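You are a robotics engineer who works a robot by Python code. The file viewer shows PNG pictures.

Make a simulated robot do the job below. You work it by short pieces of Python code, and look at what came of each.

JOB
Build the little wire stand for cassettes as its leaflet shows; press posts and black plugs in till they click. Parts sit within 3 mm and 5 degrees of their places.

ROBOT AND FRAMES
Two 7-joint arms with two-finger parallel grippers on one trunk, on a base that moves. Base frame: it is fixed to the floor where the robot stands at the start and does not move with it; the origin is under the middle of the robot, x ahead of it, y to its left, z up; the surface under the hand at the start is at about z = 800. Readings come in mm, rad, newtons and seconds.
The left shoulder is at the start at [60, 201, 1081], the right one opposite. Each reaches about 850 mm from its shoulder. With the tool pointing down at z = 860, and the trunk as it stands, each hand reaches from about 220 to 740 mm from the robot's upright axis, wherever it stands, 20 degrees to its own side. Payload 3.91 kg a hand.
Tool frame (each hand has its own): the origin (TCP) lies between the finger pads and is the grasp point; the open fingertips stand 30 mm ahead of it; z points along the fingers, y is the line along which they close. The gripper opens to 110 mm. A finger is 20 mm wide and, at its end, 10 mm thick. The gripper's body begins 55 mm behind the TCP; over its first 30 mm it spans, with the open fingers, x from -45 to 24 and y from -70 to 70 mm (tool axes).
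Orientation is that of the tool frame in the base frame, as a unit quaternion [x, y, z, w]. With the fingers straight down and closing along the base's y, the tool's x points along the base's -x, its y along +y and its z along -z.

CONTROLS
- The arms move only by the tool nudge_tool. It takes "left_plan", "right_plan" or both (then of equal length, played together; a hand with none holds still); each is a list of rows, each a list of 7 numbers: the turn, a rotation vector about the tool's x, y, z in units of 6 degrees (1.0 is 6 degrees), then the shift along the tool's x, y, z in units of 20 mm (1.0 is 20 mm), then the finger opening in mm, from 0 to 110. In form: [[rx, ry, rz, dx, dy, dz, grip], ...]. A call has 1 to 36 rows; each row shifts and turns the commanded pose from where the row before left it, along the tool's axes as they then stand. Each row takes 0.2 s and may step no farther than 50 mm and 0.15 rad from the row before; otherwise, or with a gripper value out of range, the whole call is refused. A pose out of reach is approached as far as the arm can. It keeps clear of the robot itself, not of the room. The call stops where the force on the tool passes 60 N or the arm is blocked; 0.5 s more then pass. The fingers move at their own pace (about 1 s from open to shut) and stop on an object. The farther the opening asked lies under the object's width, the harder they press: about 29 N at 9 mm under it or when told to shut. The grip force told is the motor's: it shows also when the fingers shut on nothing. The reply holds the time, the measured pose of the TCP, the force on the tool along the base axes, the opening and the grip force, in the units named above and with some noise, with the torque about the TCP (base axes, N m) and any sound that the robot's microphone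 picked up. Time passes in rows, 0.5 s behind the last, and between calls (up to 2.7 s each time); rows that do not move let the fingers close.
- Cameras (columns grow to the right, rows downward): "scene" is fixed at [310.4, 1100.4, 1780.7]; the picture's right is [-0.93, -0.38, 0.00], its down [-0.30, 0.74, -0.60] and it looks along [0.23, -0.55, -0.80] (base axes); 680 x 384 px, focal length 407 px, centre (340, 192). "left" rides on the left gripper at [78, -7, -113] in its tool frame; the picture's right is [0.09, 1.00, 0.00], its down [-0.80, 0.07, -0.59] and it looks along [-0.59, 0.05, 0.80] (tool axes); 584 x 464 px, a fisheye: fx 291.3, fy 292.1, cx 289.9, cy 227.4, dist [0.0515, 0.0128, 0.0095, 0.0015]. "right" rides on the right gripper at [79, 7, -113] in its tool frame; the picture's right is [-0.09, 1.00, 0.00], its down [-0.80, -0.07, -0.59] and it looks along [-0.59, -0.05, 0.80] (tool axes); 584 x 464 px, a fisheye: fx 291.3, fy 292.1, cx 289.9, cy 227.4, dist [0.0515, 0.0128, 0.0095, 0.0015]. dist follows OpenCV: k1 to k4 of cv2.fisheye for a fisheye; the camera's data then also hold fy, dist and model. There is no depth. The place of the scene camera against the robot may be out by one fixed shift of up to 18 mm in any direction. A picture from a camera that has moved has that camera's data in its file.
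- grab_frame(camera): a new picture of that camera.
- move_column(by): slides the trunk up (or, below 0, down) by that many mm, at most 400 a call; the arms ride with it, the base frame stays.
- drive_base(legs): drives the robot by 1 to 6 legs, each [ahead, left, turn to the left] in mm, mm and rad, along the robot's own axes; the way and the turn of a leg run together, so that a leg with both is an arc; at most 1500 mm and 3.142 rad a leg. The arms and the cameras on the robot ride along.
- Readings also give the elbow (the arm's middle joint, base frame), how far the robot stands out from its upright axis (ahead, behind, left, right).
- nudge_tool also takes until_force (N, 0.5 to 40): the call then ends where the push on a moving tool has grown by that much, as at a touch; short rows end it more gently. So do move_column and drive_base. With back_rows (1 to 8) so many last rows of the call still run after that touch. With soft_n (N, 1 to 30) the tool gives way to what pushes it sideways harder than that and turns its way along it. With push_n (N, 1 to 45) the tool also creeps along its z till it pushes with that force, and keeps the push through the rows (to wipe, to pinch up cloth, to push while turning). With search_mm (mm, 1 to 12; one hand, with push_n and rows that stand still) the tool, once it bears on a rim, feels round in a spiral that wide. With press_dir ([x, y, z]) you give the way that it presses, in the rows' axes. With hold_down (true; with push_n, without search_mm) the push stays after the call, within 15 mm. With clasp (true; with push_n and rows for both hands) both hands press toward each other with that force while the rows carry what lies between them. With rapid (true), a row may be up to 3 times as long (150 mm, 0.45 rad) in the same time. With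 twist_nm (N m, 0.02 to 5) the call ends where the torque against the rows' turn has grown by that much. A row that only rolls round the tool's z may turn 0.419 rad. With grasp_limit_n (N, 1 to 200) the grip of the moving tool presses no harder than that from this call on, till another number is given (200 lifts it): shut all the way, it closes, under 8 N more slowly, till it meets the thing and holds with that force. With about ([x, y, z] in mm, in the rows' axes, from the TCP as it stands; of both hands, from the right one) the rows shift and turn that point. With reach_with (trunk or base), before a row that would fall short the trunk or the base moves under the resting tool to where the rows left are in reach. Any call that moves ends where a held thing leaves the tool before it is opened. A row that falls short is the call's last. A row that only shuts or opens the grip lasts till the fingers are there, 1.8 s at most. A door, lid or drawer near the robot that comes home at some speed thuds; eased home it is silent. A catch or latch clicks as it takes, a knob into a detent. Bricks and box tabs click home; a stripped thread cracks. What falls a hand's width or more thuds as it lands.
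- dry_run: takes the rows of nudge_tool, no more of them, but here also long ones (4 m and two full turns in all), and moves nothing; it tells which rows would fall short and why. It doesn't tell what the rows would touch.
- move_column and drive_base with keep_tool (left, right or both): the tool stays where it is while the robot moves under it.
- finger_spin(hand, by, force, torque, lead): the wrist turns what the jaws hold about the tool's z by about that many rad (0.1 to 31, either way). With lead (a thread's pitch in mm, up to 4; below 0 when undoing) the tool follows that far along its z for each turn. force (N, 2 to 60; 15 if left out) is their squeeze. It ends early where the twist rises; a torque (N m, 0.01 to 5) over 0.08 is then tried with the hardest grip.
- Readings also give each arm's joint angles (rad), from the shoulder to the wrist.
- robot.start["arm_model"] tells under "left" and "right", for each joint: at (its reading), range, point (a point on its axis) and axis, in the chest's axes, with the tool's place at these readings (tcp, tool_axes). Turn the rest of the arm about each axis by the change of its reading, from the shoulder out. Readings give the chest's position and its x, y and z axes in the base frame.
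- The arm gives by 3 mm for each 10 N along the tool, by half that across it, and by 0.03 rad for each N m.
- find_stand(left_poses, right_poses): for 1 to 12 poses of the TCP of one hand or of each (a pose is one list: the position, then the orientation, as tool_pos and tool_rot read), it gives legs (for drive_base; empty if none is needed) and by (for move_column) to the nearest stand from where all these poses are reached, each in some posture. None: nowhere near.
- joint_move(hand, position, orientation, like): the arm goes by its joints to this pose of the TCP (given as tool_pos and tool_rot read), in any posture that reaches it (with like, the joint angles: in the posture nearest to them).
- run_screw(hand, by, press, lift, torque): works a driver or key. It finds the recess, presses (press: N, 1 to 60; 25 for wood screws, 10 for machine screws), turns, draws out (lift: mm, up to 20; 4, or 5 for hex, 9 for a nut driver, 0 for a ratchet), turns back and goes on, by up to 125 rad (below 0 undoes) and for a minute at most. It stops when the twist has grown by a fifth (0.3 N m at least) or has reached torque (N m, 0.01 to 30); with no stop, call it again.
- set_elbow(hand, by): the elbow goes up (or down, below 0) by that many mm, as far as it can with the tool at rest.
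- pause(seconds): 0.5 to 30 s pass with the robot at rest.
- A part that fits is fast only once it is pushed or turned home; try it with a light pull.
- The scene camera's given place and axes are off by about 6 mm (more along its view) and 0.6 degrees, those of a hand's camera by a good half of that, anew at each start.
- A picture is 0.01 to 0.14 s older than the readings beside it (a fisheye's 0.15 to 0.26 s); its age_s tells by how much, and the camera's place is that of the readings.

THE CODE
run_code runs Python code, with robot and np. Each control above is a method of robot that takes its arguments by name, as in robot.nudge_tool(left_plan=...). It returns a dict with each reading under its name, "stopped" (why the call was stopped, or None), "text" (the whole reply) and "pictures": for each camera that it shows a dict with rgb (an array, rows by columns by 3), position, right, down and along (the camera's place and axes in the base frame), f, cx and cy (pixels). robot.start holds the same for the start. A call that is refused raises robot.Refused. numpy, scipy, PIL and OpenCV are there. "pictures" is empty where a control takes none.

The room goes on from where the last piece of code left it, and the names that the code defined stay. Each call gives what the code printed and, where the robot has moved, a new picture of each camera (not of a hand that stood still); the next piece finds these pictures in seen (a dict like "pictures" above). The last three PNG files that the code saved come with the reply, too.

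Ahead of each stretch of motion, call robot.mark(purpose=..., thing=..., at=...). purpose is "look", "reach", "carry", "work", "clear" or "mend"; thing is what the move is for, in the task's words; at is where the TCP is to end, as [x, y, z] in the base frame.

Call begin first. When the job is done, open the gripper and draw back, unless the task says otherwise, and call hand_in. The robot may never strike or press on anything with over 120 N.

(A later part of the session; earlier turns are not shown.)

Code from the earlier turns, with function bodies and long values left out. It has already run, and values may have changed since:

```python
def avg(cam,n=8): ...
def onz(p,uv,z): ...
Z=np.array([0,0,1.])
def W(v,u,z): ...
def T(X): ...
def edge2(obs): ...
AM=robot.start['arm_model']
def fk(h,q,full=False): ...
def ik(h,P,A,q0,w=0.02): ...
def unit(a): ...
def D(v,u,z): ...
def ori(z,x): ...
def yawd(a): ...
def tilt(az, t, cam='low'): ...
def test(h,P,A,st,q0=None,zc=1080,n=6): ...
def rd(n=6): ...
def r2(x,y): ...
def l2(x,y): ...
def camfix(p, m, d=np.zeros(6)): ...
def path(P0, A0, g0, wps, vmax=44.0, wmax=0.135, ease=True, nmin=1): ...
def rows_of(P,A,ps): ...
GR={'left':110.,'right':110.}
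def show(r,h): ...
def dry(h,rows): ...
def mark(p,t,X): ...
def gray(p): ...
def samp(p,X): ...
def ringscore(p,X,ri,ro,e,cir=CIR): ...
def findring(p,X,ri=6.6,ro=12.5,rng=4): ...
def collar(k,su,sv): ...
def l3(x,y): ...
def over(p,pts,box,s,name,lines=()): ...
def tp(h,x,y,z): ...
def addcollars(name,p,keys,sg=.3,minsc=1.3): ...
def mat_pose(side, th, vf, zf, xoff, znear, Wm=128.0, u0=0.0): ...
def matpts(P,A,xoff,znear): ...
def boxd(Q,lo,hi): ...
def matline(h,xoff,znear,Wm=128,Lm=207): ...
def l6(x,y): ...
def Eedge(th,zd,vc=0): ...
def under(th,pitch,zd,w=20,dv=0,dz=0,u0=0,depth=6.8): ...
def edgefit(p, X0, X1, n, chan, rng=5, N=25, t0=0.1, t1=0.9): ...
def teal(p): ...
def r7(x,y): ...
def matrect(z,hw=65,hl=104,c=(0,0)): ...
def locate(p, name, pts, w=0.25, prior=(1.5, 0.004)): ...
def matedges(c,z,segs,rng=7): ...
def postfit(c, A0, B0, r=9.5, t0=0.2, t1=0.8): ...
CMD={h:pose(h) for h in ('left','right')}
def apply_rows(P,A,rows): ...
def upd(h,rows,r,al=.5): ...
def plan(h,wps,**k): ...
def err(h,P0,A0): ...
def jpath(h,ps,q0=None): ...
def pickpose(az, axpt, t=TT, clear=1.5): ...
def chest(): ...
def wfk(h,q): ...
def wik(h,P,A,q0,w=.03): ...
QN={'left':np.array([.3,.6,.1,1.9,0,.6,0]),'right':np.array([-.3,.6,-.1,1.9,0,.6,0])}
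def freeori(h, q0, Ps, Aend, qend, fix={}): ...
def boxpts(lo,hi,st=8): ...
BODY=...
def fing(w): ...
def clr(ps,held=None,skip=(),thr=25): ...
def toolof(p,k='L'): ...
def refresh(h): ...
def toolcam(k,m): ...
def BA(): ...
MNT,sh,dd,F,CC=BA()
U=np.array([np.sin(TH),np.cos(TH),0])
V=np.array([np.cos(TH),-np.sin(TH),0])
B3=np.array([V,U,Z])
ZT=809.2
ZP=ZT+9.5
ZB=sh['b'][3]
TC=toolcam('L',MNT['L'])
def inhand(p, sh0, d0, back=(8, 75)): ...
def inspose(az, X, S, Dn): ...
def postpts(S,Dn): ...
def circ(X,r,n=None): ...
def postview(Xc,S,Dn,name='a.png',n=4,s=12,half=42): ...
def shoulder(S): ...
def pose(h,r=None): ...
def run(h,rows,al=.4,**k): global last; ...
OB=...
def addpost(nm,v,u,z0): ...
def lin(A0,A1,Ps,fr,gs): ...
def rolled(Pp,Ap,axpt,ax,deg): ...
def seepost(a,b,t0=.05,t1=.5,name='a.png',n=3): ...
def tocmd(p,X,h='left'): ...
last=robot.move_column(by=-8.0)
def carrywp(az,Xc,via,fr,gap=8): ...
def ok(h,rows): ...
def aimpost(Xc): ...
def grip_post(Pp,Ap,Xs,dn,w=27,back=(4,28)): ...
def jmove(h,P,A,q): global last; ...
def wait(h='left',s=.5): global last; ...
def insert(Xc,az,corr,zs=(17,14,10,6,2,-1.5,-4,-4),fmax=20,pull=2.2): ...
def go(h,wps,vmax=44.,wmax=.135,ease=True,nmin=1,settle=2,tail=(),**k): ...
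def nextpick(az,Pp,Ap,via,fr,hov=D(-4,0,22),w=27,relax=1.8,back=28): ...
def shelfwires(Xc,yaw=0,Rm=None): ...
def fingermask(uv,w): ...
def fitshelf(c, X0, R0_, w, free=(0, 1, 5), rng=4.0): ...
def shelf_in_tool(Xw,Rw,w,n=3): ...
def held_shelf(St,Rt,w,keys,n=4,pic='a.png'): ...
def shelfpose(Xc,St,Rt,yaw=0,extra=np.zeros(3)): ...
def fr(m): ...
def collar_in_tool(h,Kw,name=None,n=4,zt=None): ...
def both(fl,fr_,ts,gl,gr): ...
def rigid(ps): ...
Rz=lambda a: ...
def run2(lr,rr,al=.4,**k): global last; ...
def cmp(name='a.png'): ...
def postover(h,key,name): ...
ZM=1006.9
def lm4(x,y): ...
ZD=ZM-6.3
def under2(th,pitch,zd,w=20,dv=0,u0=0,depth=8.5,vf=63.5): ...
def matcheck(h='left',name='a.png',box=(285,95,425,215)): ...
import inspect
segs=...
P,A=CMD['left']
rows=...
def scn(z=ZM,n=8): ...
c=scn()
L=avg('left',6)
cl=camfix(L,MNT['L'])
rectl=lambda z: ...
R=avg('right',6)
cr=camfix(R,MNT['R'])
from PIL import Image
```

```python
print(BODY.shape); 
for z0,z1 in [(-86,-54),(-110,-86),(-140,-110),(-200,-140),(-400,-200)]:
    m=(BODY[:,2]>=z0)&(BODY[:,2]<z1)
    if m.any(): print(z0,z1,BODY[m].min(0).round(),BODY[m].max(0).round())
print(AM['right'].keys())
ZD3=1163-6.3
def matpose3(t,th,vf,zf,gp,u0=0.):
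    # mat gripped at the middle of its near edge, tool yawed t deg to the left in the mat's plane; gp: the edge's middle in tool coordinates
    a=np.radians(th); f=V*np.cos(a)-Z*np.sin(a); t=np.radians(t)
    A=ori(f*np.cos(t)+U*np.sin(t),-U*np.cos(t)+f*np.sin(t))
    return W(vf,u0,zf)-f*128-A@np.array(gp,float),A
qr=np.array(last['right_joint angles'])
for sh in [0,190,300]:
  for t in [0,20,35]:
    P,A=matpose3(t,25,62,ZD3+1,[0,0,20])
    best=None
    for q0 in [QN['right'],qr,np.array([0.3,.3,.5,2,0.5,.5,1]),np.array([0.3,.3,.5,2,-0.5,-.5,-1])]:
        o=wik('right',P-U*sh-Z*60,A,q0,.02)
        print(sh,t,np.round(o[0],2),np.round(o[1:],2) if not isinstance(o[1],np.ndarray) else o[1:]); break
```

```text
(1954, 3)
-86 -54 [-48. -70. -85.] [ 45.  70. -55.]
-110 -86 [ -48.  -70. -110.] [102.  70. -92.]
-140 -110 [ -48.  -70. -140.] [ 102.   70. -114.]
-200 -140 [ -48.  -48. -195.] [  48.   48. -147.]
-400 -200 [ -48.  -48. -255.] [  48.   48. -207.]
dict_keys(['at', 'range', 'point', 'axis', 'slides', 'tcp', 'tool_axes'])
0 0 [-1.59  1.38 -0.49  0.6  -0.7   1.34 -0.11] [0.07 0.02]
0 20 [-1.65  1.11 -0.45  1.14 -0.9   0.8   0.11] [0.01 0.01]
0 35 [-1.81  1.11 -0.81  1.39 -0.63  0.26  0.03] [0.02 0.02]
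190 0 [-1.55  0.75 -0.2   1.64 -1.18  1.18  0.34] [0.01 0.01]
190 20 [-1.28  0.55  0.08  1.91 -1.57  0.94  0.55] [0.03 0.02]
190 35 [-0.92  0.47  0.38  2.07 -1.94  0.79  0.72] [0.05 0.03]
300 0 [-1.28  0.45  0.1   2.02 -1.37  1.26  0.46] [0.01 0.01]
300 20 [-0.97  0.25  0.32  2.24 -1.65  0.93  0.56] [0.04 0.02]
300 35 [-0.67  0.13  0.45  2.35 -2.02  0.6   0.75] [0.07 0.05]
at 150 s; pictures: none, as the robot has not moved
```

```python
m=BODY[:,0]>52; print(BODY[m].min(0),BODY[m].max(0))
OB['shelf2']=([-72.5,-122.5,977],[72.5,122.5,1006.9])
for nm,(a,b) in dict(FL=(70,120),NL=(-70,120),FR=(70,-120),NR=(-70,-120)).items(): OB['c'+nm]=([a-11.5,b-11.5,977],[a+11.5,b+11.5,1007])
def tippose(v,u,t,clear=2.5,az=0,cam='low'):
    # the fingertips' lowest edge 'clear' over the tray; (v,u): where the tool's z axis meets the height of the posts' axes
    A=tilt(az,t,cam); tr=np.radians(abs(t)); h_=clear+30*np.cos(tr)+10*np.sin(tr); zt=(h_-9.5)/np.cos(tr)
    return W(v,u,ZT+9.5)-A[:,2]*zt,A
for t in [-10,-15,-20,-25]:
    P,A=tippose(86,-166,t,3); print(t,T(P).round(1),end=' '); clr([(P+Z*dz,A,27) for dz in (0,15,30,60,100)],skip=('M1','slots','tray'),thr=25)
    print(np.round(wik('left',P,A,QN['left'],.02)[0],2))
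P,A=tippose(266,-148,18,2); print(T(P)); clr([(P,A,26)],skip=('M1','tray'),thr=30); print(np.round(wik('left',P,A,QN['left'],.02)[0],2))
```

```text
[  57.43  -30.   -140.  ] [102.  30. -95.]
-10 [  90.4 -166.   843.5] clear 5 {('body', 'rail'): (8.8, 0), ('body', 'FR'): (0.0, 0), ('body', 'shelf2'): (0.0, 0), ('body', 'cFR'): (0.0, 0), ('fing', 'base'): (1.5, 0), ('fing', 'top'): (12.0, 0), ('fing', 'FR'): (5.0, 0), ('fing', 'cFR'): (3.9, 4), ('fing', 'shelf2'): (16.6, 4)}
[-0.03  0.86 -0.15  1.59 -0.32  0.88  0.19]
-15 [  92.7 -166.   843.8] clear 5 {('body', 'rail'): (8.2, 0), ('body', 'FR'): (0.0, 0), ('body', 'shelf2'): (0.0, 3), ('body', 'cFR'): (0.0, 1), ('fing', 'base'): (1.5, 0), ('fing', 'top'): (11.6, 0), ('fing', 'FR'): (5.0, 1), ('fing', 'cFR'): (8.3, 4), ('fing', 'shelf2'): (20.2, 4)}
[-0.01  0.91 -0.13  1.5  -0.31  1.01  0.17]
-20 [  95.1 -166.   843.8] clear 5 {('body', 'rail'): (8.2, 0), ('body', 'FR'): (2.4, 0), ('body', 'shelf2'): (9.4, 3), ('body', 'cFR'): (0.4, 3), ('fing', 'base'): (1.5, 0), ('fing', 'top'): (11.5, 0), ('fing', 'FR'): (5.1, 4), ('fing', 'shelf2'): (23.9, 4), ('fing', 'cFR'): (12.6, 4)}
[ 0.    0.96 -0.11  1.41 -0.29  1.13  0.15]
-25 [  97.6 -166.   843.6] clear 5 {('body', 'rail'): (8.5, 0), ('body', 'FR'): (6.5, 0), ('body', 'shelf2'): (13.5, 0), ('body', 'cFR'): (4.5, 0), ('fing', 'base'): (1.5, 0), ('fing', 'top'): (11.5, 0), ('fing', 'FR'): (5.8, 1), ('fing', 'cFR'): (17.1, 4)}
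[ 0.01  1.01 -0.11  1.31 -0.28  1.26  0.14]
[ 258.16 -148.    842.82]
clear 1 {('fing', 'slots'): (1.2, 0), ('fing', 'top'): (0.0, 0)}
[-0.01  1.02 -0.2   1.26 -0.28  0.54  0.1 ]
at 150 s; pictures: none, as the robot has not moved
```

```python
for t in [-28]:
    P,A=tippose(86,-166,t,3); clr([(P-A[:,2]*dz,A,24) for dz in (0,15,30,60,100)],skip=('M1','slots','tray','base'),thr=25)
Ppush,Apush=tippose(86,-166,-28,3)
Ar=tilt(0,0); Ph=W(139.6,-238,937.4+30+16)
P,A=CMD['right']
rw=lin(A,Ar,[W(70,-380,1060),W(130,-255,1010),Ph],[.45,.9,1],[28]*3)
rps=path(P,A,GR['right'],rw); clr(rps,thr=30); rr=rows_of(P,A,rps)+[[0]*6+[28]]*2
P,A=CMD['left']
lw=lin(A,Apush,[P+D(0,0,12),W(-10,-20,1110)],[0,.45],[20,24])
lps=path(P,A,GR['left'],lw,nmin=len(rps)); clr(lps[1:],thr=20); lr=rows_of(P,A,lps)
print(len(lr),len(rr))
mark('reach','last mat',Ph)
run2(lr,rr)
R=avg('right',5); cr=camfix(R,MNT['R'])
over(cr,[],(200,0,400,300),3.5,'a.png',[[W(v_,-238,937.4) for v_ in np.linspace(36,244,12)],[W(36,-238,937.4),W(36,-238,834)],[W(244,-238,937.4),W(244,-238,834)],circ(W(77,-256,ZP),9.5,V),circ(W(203,-256,ZP),9.5,V),circ(W(110.2,-220.5,ZP),9.5,V),circ(W(118,-184.3,ZP),9.5,V)])
c=scn(); over(c,[],(300,55,440,165),8,'b.png',[[W(36,-238,834),W(36,-238,937.4),W(244,-238,937.4),W(244,-238,834)]])
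```

```text
clear 5 {('body', 'rail'): (8.2, 0), ('body', 'FR'): (6.5, 0), ('body', 'shelf2'): (13.5, 0), ('body', 'cFR'): (4.5, 0), ('fing', 'top'): (13.0, 0), ('fing', 'FR'): (10.8, 0), ('body', 'wall'): (11.8, 4)}
clear 9 {('fing', 'M1'): (17.8, 8)}
clear 8 {}
9 11
left t 153.4 stop None T [ -10.5  -19.6 1110. ] z [ 0.19 -0.26 -0.95] x [-0.67 -0.74  0.07] F [-0.1 -0.   0.3] w 23.6 0.1 q [ 0.12 -0.01 -0.3   1.72  0.    1.22  0.38] el [-332.  -74. 1391.]
  > left joints allow a turn about the tool's z of: [3.316, -2.618]
  > right joints allow a turn about the tool's z of: [2.618, -4.014]
right t 153.4 stop None T [ 140.  -237.7  983.2] z [-0.  0. -1.] x [-1.  0.  0.] F [ 0.2 -0.8 -0.5] w 27.7 0.1 q [-0.76  1.21 -0.22  0.81 -0.06  1.34  0.68] el [-100. -431. 1263.]
  > left joints allow a turn about the tool's z of: [3.316, -2.618]
  > right joints allow a turn about the tool's z of: [2.618, -4.014]
[(array([-1.6,  1.3]), np.float64(1.94)), (array([-1.4,  1.6]), np.float64(1.76)), (array([0.3, 2.1]), np.float64(1.21)), (array([-1.9,  1.4]), np.float64(1.95))]
at 153 s; pictures: scene, right, left, a.png, b.png
```

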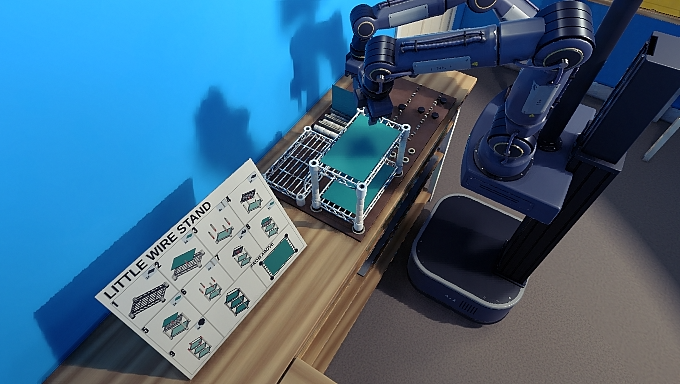

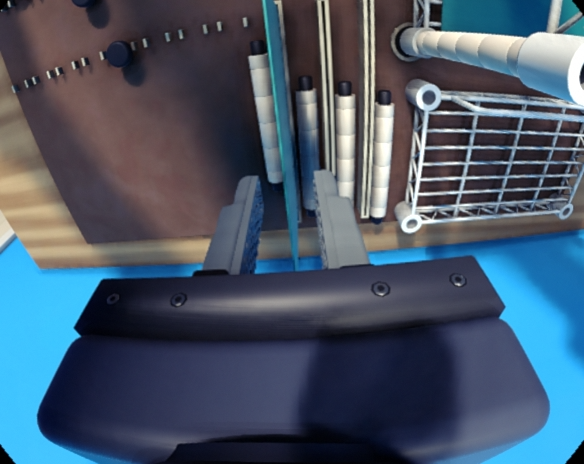

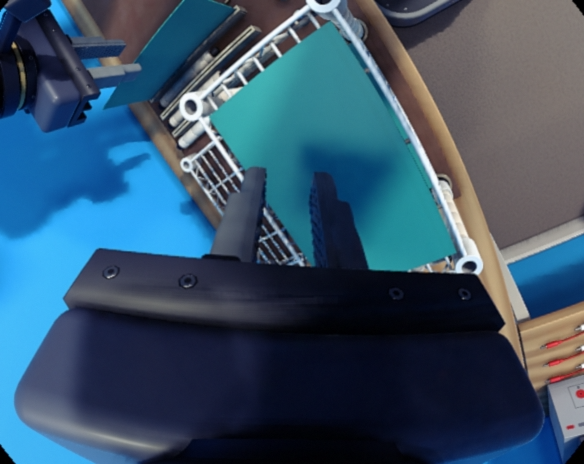

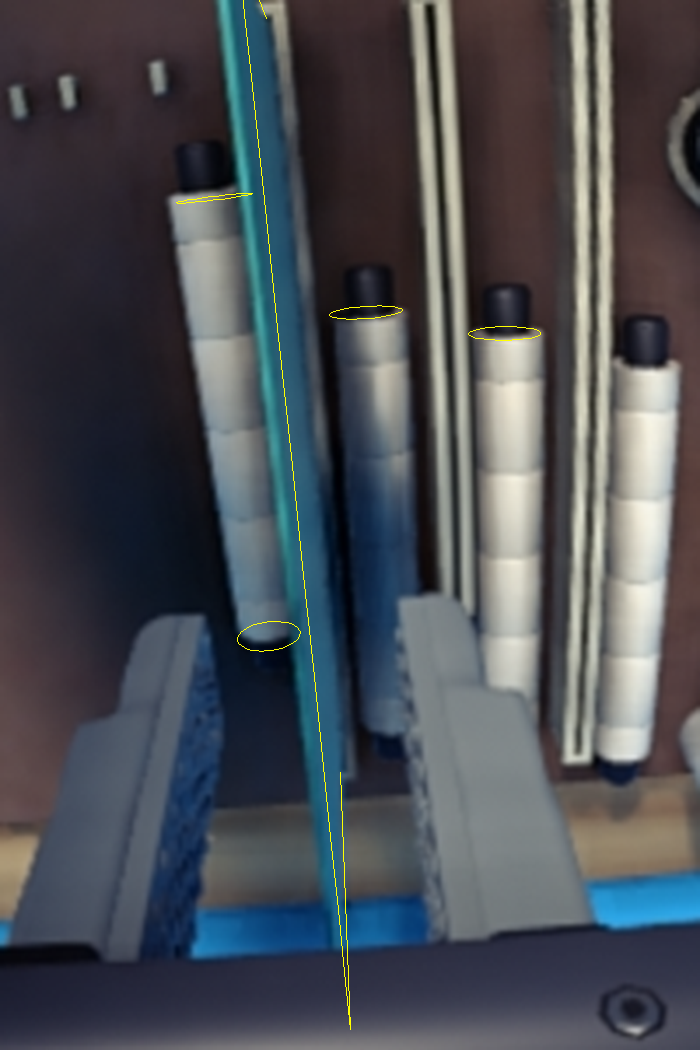

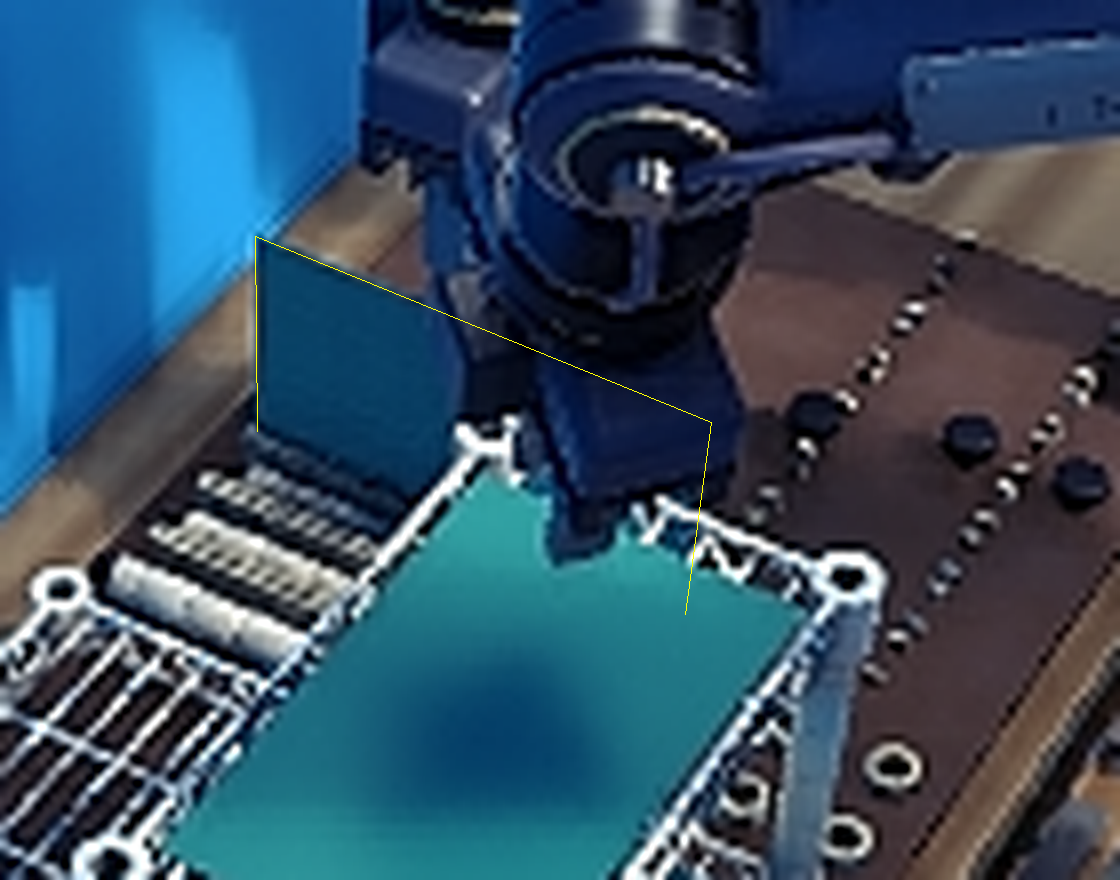

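```python
RV=avg('right',10); cr=camfix(RV,MNT['R'])
for k in [(70,-120,ZM),(117.8,-109.3,839),(257.8,-109.3,839),(257.8,130.7,839)]:
    X,uv,s_=findring(cr,W(*k),6.6,12.75); print(k,T(X).round(1),round(s_,2))
for nm,(v0,u0) in dict(P5=(77,-256),P6=(110.2,-220.5),P7=(118,-184.3),P8=(130,-147)).items():
    a,b,w=postfit(cr,W(v0,u0,ZP),W(v0+126,u0,ZP),t0=.1,t1=.7); print(nm,T(a).round(1),T(b).round(1),round(w,1))
f=lambda px,z:T(onz(cr,(200+px[0]/3.5-.5,px[1]/3.5-.5),z)).round(1)
print('mat',f((228,50),937.4),f((262,400),937.4),f((328,900),937.4))
print('slots',f((430,20),834),f((460,590),834),f((591,20),834),f((578,765),834))
over(cr,[],(330,0,584,250),4.5,'a.png',[circ(W(70,-120,ZM),12.75),circ(W(70,-120,ZB),12.75),circ(W(117.8,-109.3,839),12.75),circ(W(257.8,-109.3,839),12.75)])
LV=avg('left',6); cl=locate(LV,'L',[W(a,b,ZM) for a in(70,-70) for b in (120,-120)])
over(cl,[],(150,0,500,290),3,'b.png',[rectl(ZD+2)])
```

```text
(70, -120, 1006.9) [  68.7 -122.2 1006.9] 0.96
(117.8, -109.3, 839) [ 117.  -109.5  839. ] 1.75
(257.8, -109.3, 839) [ 256.6 -109.1  839. ] 1.67
(257.8, 130.7, 839) [256.9 132.3 839. ] 1.48
P5 [  74.9 -257.4  818.7] [ 199.8 -255.4  818.7] 19.3
P6 [ 110.3 -219.7  818.7] [ 235.9 -220.6  818.7] 19.1
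P7 [ 117.4 -185.8  818.7] [ 248.4 -186.2  818.7] 23.4
P8 [ 126.8 -147.3  818.7] [ 251.7 -146.9  818.7] 22.4
mat [  50.8 -240.7  937.4] [ 102.2 -241.5  937.4] [ 203.4 -239.9  937.4]
slots [  39.1 -201.3  834. ] [ 185.5 -200.1  834. ] [  39.8 -164.1  834. ] [ 248.  -163.4  834. ]
located 1 d [ 0.36 -0.08  0.27] [-0.01 -0.05  0.01] res 0.009763091568686377
at 153 s; pictures: a.png, b.png
```

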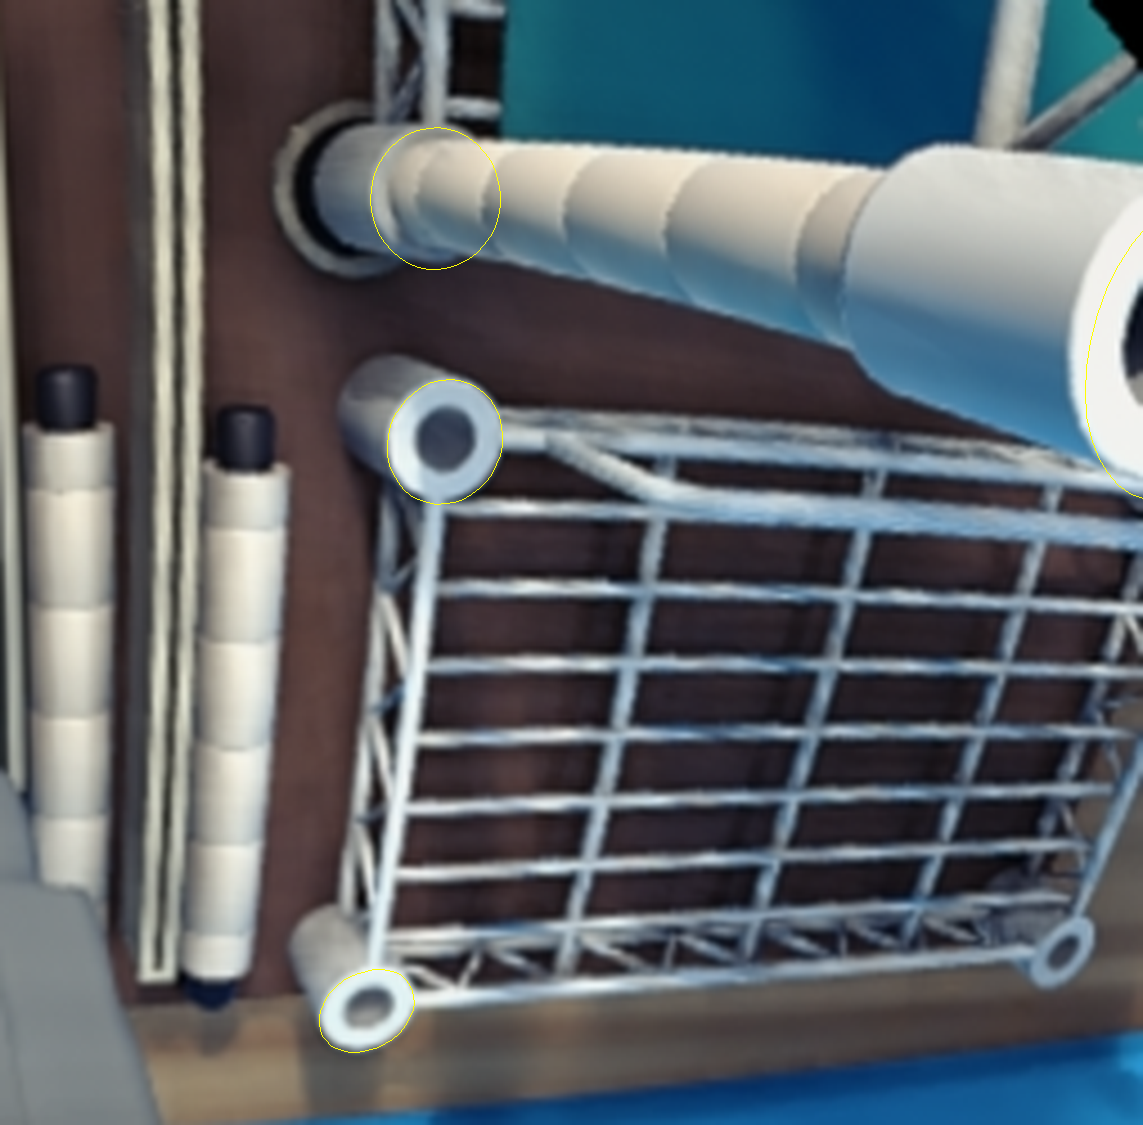

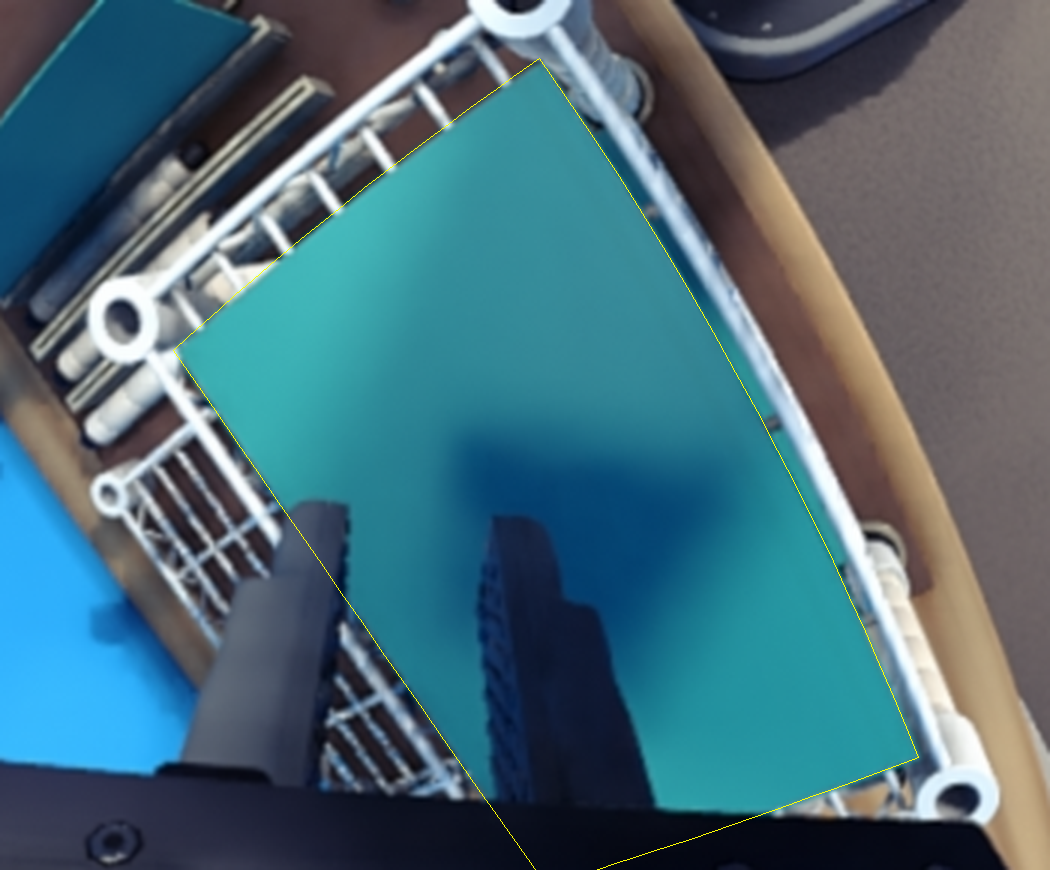

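```python
Pg=W(139.6,-240.5,937.4+20)
mark('reach','last mat',Pg)
go('right',[(Pg,Ar,14)],vmax=14,settle=1,tail=[[0]*7,[0]*7])
P,A=pose('right'); print(T(P))
ZN3=T(P)[2]-937.4; XO3=-(139.6-T(P)[0]); print(ZN3,XO3)
```

```text
right t 155.3 stop None T [ 139.2 -240.2  957.1] z [ 0.  0. -1.] x [-1.  0. -0.] F [ 0.4  0.9 -0.3] w 0.4 29.0 q [-0.75  1.22 -0.22  0.87 -0.07  1.26  0.67] el [ -96. -429. 1253.]
  > right joints allow a turn about the tool's z of: [2.618, -4.014]
  err [-0.4  0.3 -0.3] [ 0.25 -0.02 -0.11]
[ 139.16 -240.21  957.08]
19.68071404861564 -0.4421049268202353
at 155 s; pictures: scene, right
```

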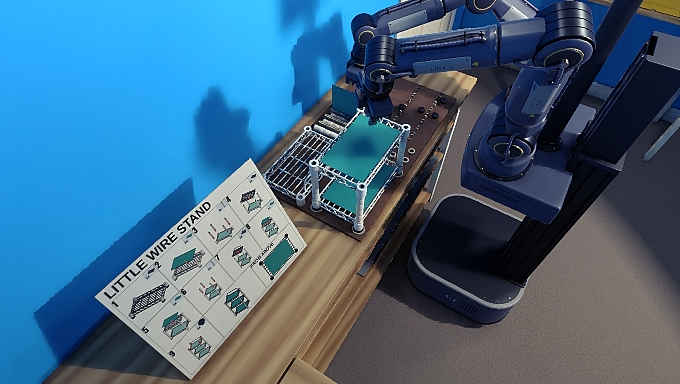

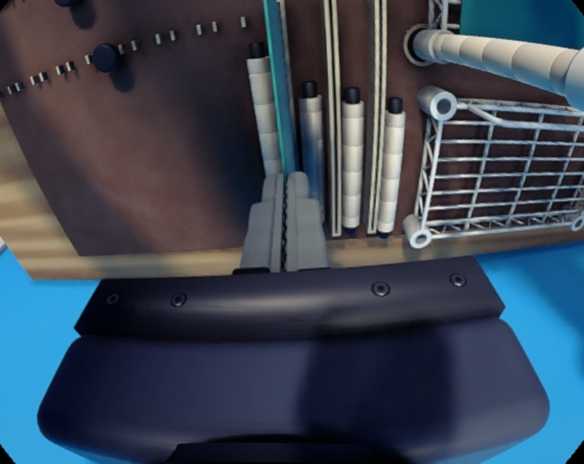

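```python
q=np.array(last['left_joint angles']); P,A,pts=fk('left',q,True); print(((pts-P)@A).round(0)); print(np.linalg.norm(np.diff(pts,axis=0),axis=1).round())
Rc,c_=chest(); print([T(Rc@p+c_).round() for p in pts])
OB.pop('M1',None)
P,A=CMD['right']
rps=path(P,A,0,[(P+D(0,0,15),A,0),(P+D(0,0,34),A,0),(W(115,-330,1020),A,0),(W(40,-520,1030),A,0)],vmax=40)
P,A=CMD['left']
Ppush,Apush=tippose(87,-165.5,-26,3)
lw=lin(A,Apush,[W(75,-100,1095),W(122,-163,1030),W(122,-166,940),Ppush+D(14,0,42)],[.35,.7,.9,1],[24]*4)
lps=path(P,A,GR['left'],lw,vmax=36); clr(lps,thr=30); print(len(lps),len(rps))
for i in range(len(lps)): print(T(lps[i][0]).round(),T(rps[min(i+2,len(rps)-1)][0]).round())
```

```text
[[ 363.  147.  177.]
 [ 333.  134.   19.]
 [ 314.  127.  -80.]
 [ 272.  110. -312.]
 [ 185.   75. -278.]
 [  -0.    0. -205.]
 [  -0.   -0. -135.]]
[161. 101. 237. 100. 212.  70.]
[array([-328., -243.,  922.]), array([-328., -188., 1073.]), array([-329., -153., 1168.]), array([-332.,  -72., 1391.]), array([-242.,  -39., 1363.]), array([ -51.,   32., 1304.]), array([ -37.,   14., 1238.])]
clear 12 {('fing', 'cFR'): (21.3, 7), ('fing', 'FR'): (18.1, 11), ('body', 'shelf2'): (13.8, 11), ('body', 'cFR'): (4.3, 11), ('fing', 'base'): (18.1, 11), ('body', 'FR'): (28.3, 11), ('fing', 'slots'): (20.2, 11), ('fing', 'top'): (26.1, 11)}
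12 10
[   5.  -33. 1110.] [ 125. -295. 1015.]
[  31.  -55. 1107.] [ 115. -331. 1020.]
[  55.  -78. 1102.] [ 103. -367. 1023.]
[  77. -102. 1094.] [  90. -402. 1026.]
[  96. -126. 1080.] [  76. -437. 1028.]
[ 112. -148. 1060.] [  62. -472. 1029.]
[ 122. -163. 1033.] [  46. -506. 1030.]
[ 122. -165. 1000.] [  40. -520. 1030.]
[ 122. -166.  966.] [  40. -520. 1030.]
[ 122. -166.  932.] [  40. -520. 1030.]
[ 116. -166.  899.] [  40. -520. 1030.]
[ 113. -166.  886.] [  40. -520. 1030.]
at 155 s; pictures: none, as the robot has not moved
```

```python
rr=rows_of(*CMD['right'],rps); lr=rows_of(*CMD['left'],lps)+[[0]*6+[24]]*2
mark('reach','upper posts (last mat lifted out of the way)',lps[-1][0])
run2(lr,rr)
p=avg('left',5); cl=camfix(p,MNT['L'])
P,A=Ppush,Apush
tipbox=lambda P,A,w:[[P+A@np.array(x) for x in [(-10,s*w/2,30),(10,s*w/2,30),(10,s*(w/2+10),30),(-10,s*(w/2+10),30),(-10,s*w/2,30)]] for s in(1,-1)]
over(cl,[],(170,100,420,300),4.5,'a.png',[circ(W(117.4,-184.3,ZP),9.5,V),circ(W(127,-147,ZP),9.5,V),circ(W(103.4,-184.3,ZP),6,V),circ(W(113,-147,ZP),6,V),[W(v_,-164.5,834) for v_ in (31.5,100,247)],circ(W(70,-120,ZB),12.75)]+tipbox(P,A,24))
```

```text
left t 159.0 stop None T [ 112.2 -165.1  885.3] z [-0.44  0.   -0.9 ] x [-0.9   0.    0.44] F [ 0.5 -0.9 -0.2] w 23.6 0.1 q [-0.02  0.97 -0.12  1.24 -0.25  1.39  0.12] el [ -50. -130. 1254.]
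  > left joints allow a turn about the tool's z of: [3.491, -3.665]
  > right joints allow a turn about the tool's z of: [3.665, -3.665]
right t 159.0 stop None T [  41.1 -521.1 1030.5] z [ 0.  0. -1.] x [-1.  0. -0.] F [ 0.2  0.  -0.2] w 0.4 28.7 q [-0.59  0.42 -0.35  1.79 -0.22  1.06  0.39] el [-213. -623. 1390.]
  > left joints allow a turn about the tool's z of: [3.491, -3.665]
  > right joints allow a turn about the tool's z of: [3.665, -3.665]
at 159 s; pictures: scene, right, left, a.png
```

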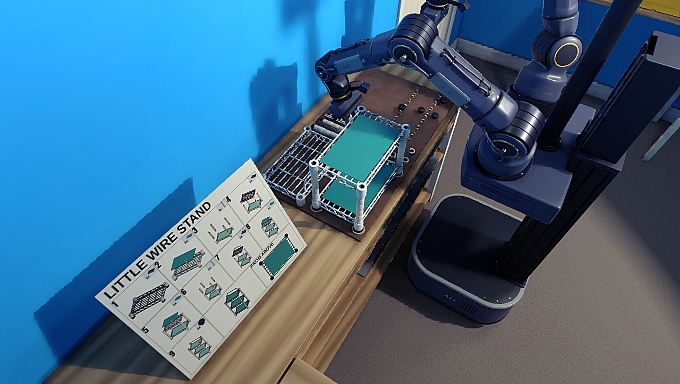

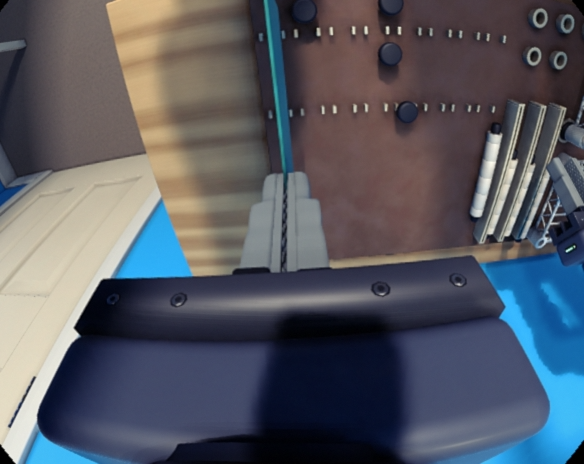

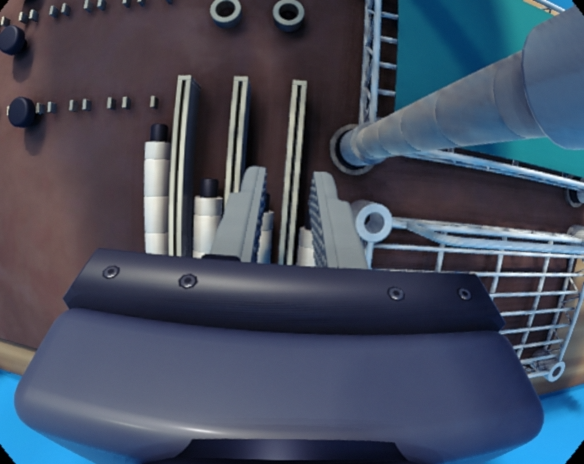

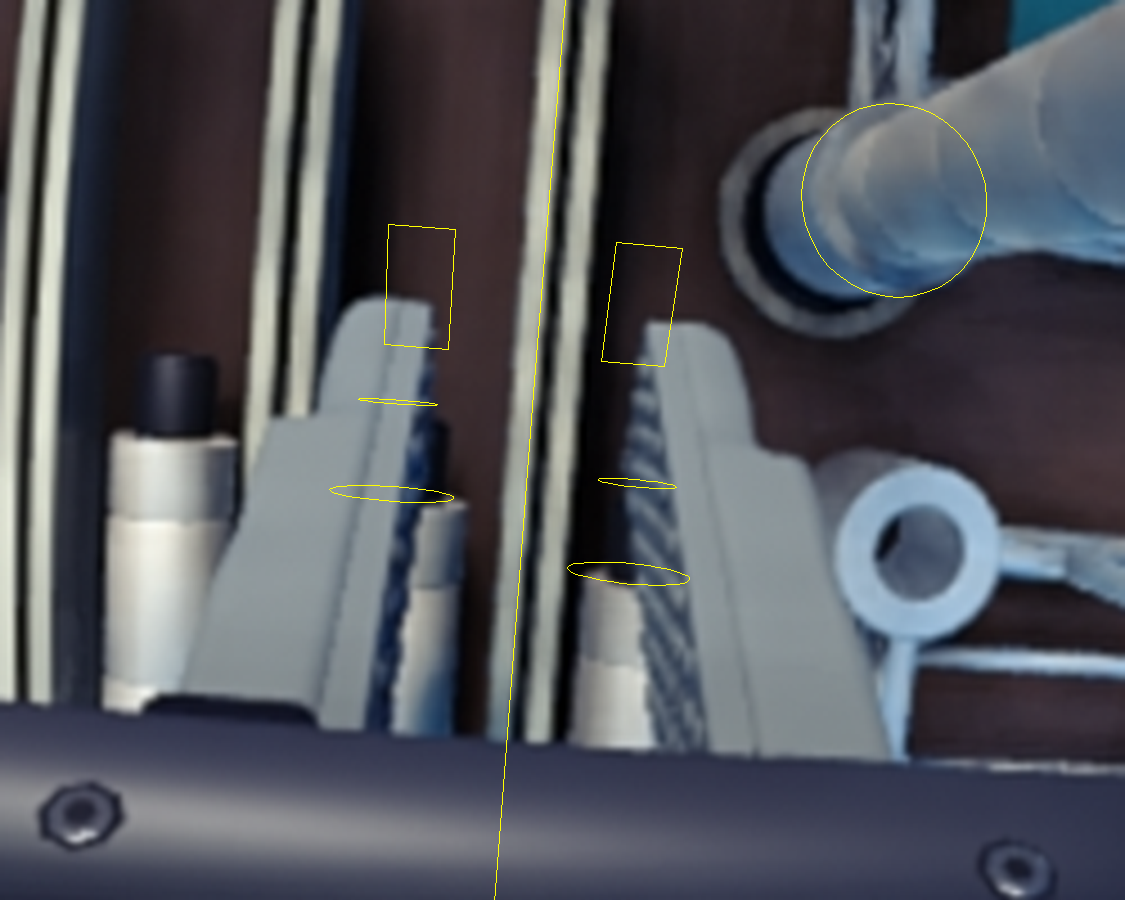

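```python
UC=-164.3
P,A=CMD['left']
P0,A0=tippose(88,UC,-26,3.5)
ps=path(P,A,24,[(P0+D(6,0,14),A0,26),(P0,A0,26)],vmax=14,ease=False)
for v_,t_ in zip(np.linspace(88,148.5,7)[1:],np.linspace(-26,-4,7)[1:]): ps.append(tippose(v_,UC,t_,3.5)+(26,))
clr(ps,thr=14,skip=('slots',))
rows=rows_of(P,A,ps)+[[0]*6+[26]]; ok('left',rows)
mark('work','upper posts (slide them out of the slots)',ps[-1][0])
r=run('left',rows,until_force=9); err('left',*ps[-1][:2])
R=avg('right',5); cr=camfix(R,MNT['R']); c=scn()
over(c,[],(295,95,375,165),12,'b.png',[circ(W(298,-146,ZP),9.5,V),circ(W(312,-146,ZP),6,V),circ(W(298,-183,ZP),9.5,V),circ(W(312,-183,ZP),6,V),[W(320.5,-100,808),W(320.5,-260,808)]])
```

```text
clear 10 {('body', 'shelf2'): (11.8, 8), ('body', 'cFR'): (2.8, 8), ('fing', 'base'): (2.2, 3), ('body', 'FR'): (4.8, 8), ('fing', 'top'): (10.3, 8), ('fing', 'tray'): (3.5, 3), ('fing', 'FR'): (10.2, 3), ('body', 'rail'): (8.6, 3)}
left t 163.2 stop None T [ 150.7 -165.   843.3] z [-0.07 -0.   -1.  ] x [-1.    0.    0.07] F [-0.5  0.5 -0.8] w 25.9 0.2 q [-0.02  0.93 -0.14  1.42 -0.31  0.87  0.16] el [ -59. -127. 1267.]
  > left joints allow a turn about the tool's z of: [3.665, -3.665]
  err [ 0.5 -0.7  0. ] [-0.15  0.   -0.09]
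[(array([-1.5,  1.4]), np.float64(1.95)), (array([-1.2,  1.4]), np.float64(1.84)), (array([-1.7,  1.6]), np.float64(1.9)), (array([-0.6,  2.2]), np.float64(1.53))]
at 163 s; pictures: scene, left, b.png
```

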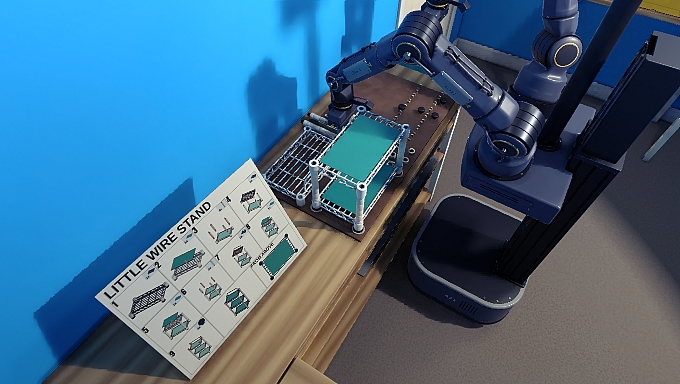

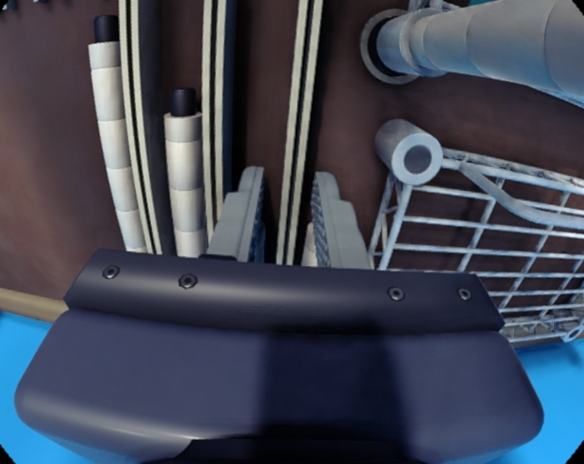

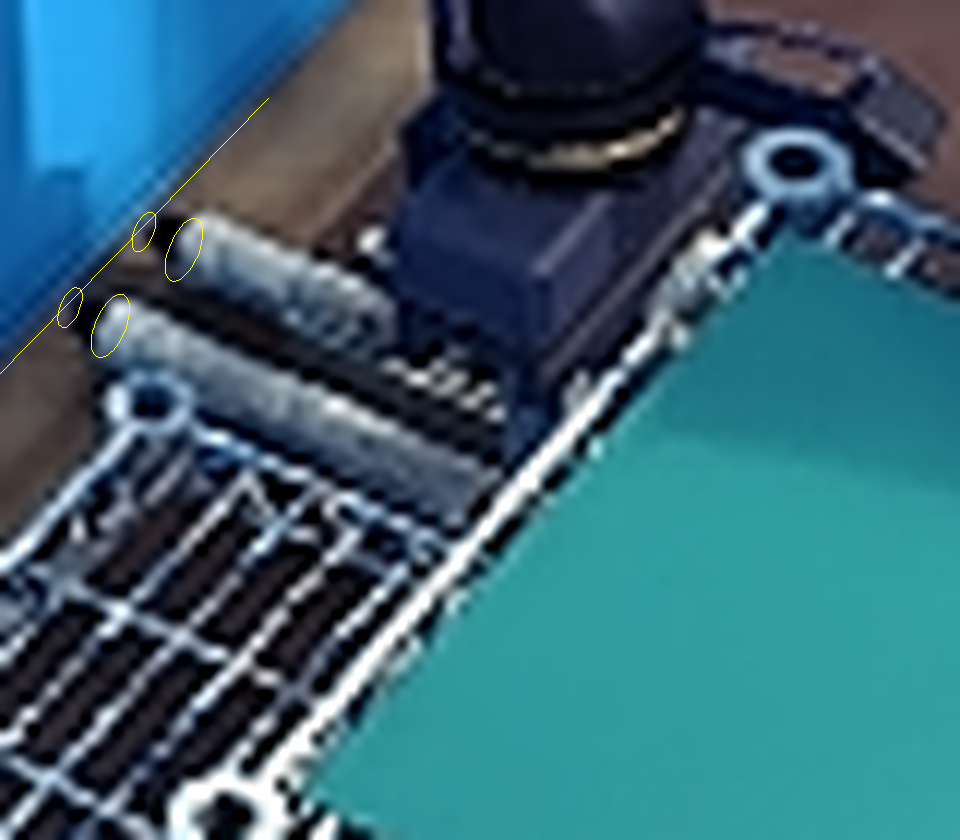

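```python
TT2=16
Pp,Ap=tippose(266,-147.5,TT2,4)
P,A=CMD['left']; Ph=Pp+D(-3,0,32)
wp=lin(A,Ap,[P+D(-2,0,10),P+D(6,0,30),W(205,-156,881),Ph],[0,.1,.6,1],[26]*4)
ps=path(P,A,26,wp,vmax=32); clr(ps,thr=12,skip=('slots',))
mark('reach','upper post 1',Pp)
go('left',wp,vmax=32)
p=avg('left',5); cl=camfix(p,MNT['L'])
a,b,w=postfit(cl,W(172.5,-146.5,ZP),W(298.5,-146.5,ZP),t0=.05,t1=.6); print(T(a),T(b),w)
a7,b7,w=postfit(cl,W(172.5,-183,ZP),W(298.5,-183,ZP),t0=.05,t1=.4); print(T(a7),T(b7),w)
X,uv,s_=findring(cl,W(256.6,-109.1,839),6.6,12.75); print(T(X),s_)
over(cl,[],(190,60,420,290),4.5,'a.png',[circ(a,9.5,V),circ(a+unit(b-a)*126,9.5,V),circ(a7,9.5,V),circ(W(256.6,-109.1,839),12.75),[W(247.5,-168,834),W(247.5,-159,834)]]+tipbox(Pp,Ap,26))
```

```text
clear 6 {('body', 'FR'): (1.0, 2), ('body', 'shelf2'): (7.8, 2), ('body', 'cFR'): (0.0, 2), ('fing', 'top'): (7.4, 5)}
left t 164.9 stop None T [ 254.9 -147.5  877.4] z [ 0.27 -0.   -0.96] x [-0.96  0.   -0.27] F [-0.2  0.1  0.1] w 25.9 0.1 q [ 0.    0.95 -0.13  1.25 -0.34  0.67  0.13] el [ -56. -121. 1260.]
  > left joints allow a turn about the tool's z of: [3.491, -3.665]
  err [-0.6 -0.   0.7] [-0.05  0.26 -0.23]
[ 172.6  -142.52  818.7 ] [ 298.6  -145.03  818.7 ] 19.499999999999964
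[ 174.9  -186.07  818.7 ] [ 293.2  -187.17  818.7 ] 19.399999999999963
[ 259.56 -108.44  839.  ] 1.4768409570629562
at 165 s; pictures: scene, left, a.png
```

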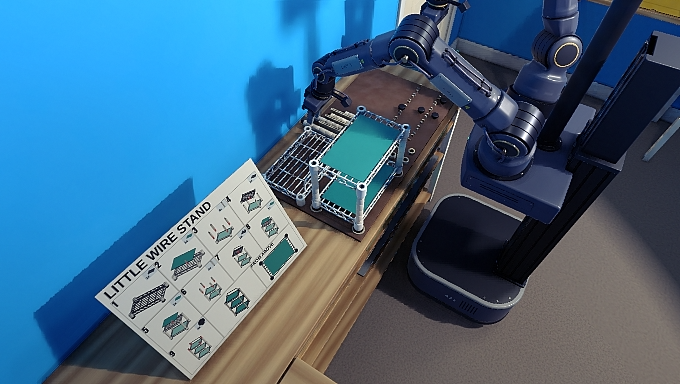

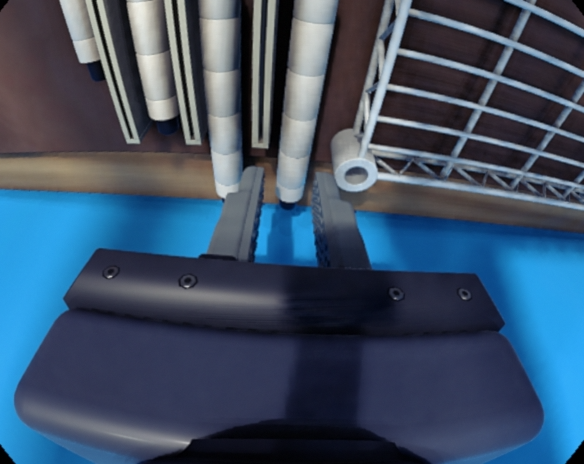

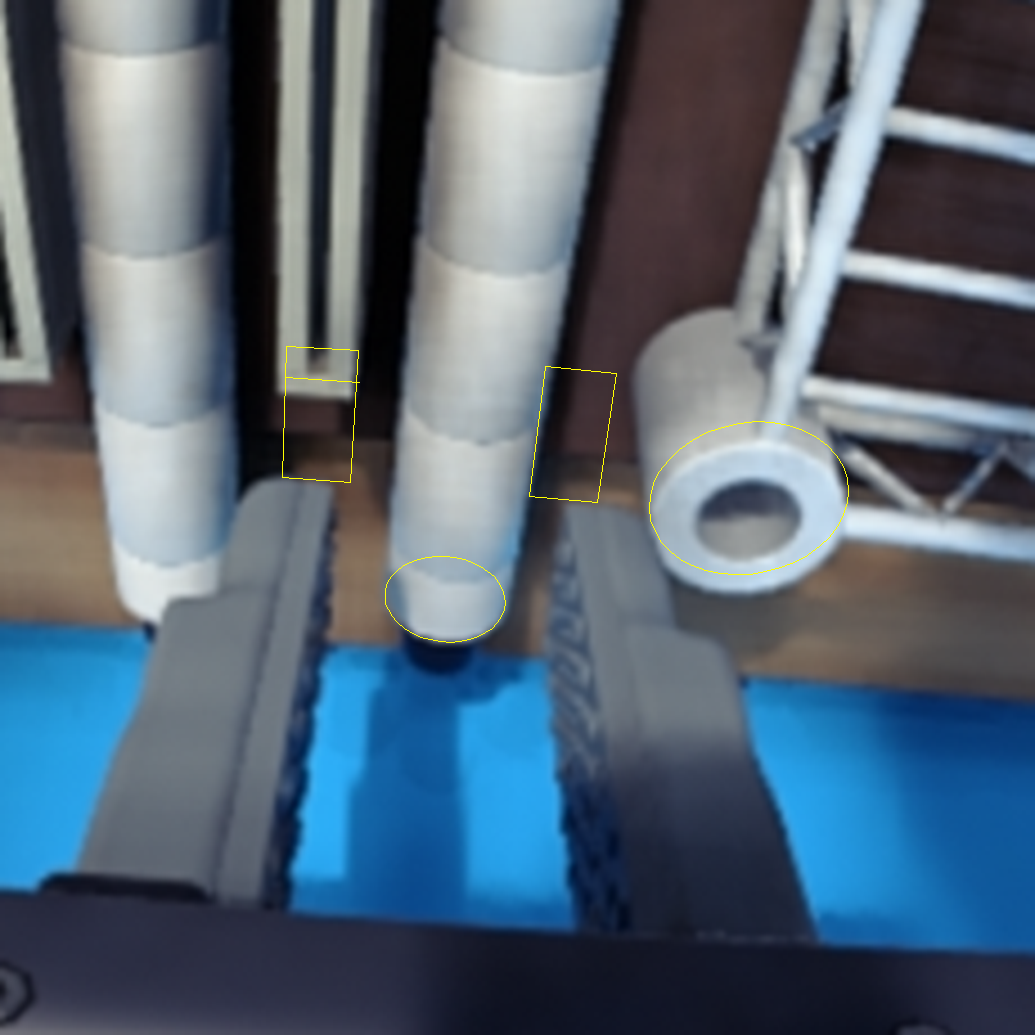

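```python
pv,_=toolof(p); 
X8=a+(b-a)*(267.5-T(a)[0])/(T(b)[0]-T(a)[0]); u8=T(tocmd(p,X8))[1]; print(T(X8),u8)
Pp,Ap=tippose(267.3,u8-1.3,TT2,4,az=-.6)
P,A=CMD['left']
ps=path(P,A,26,[(Pp+D(0,0,20),Ap,25),(Pp,Ap,25)],vmax=12)
rows=rows_of(P,A,ps)+[[0]*6+[25]]; ok('left',rows)
r=run('left',rows,until_force=5); err('left',Pp,Ap)
if r['stopped'] is None:
    P,A=CMD['left']; r=run('left',rows_of(P,A,[(P+U*1.,A,0)])+[[0]*7]*2)
Lc=avg('left',5); P,A=pose('left'); P=(P+CMD['left'][0])/2
Xs=W(298.5,T(P)[1],ZP); S0t,Dt=inhand(Lc,A.T@(Xs-P),A.T@V,back=(48,100)); print(A.T@(Xs-P))
c=dict(TC); c['rgb']=Lc['rgb']; over(c,[],(200,0,380,270),4,'a.png',[circ(S0t-Dt*k,9.5,Dt) for k in (0,12.6,37.8,63,88.2,113.4)]+[circ(S0t+Dt*14,6,Dt)])
```

```text
[ 267.5  -144.41  818.7 ] -144.79612921126775
left t 166.6 stop None T [ 259.2 -145.8  843.9] z [ 0.28  0.   -0.96] x [-0.96  0.01 -0.28] F [-0.2 -0.5  0. ] w 25.9 0.0 q [ 0.02  1.01 -0.14  1.23 -0.35  0.61  0.12] el [ -42. -123. 1241.]
  > left joints allow a turn about the tool's z of: [3.491, -3.665]
  err [-0.7  0.2 -0.9] [ 0.28 -0.12 -0.01]
left t 167.3 stop None T [ 259.1 -144.1  844.4] z [ 0.28  0.   -0.96] x [-0.96  0.01 -0.28] F [-0.5  0.   0.6] w 17.7 28.6 q [ 0.02  1.01 -0.14  1.23 -0.35  0.61  0.12] el [ -40. -124. 1241.]
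  > left joints allow a turn about the tool's z of: [3.491, -3.665]
shoulder [-28.2  -0.4  34.8] dir [-0.96 -0.01  0.28] shift -2.5 width 19.3 n 15
[-30.65   0.38  35.54]
at 167 s; pictures: scene, left, a.png
```

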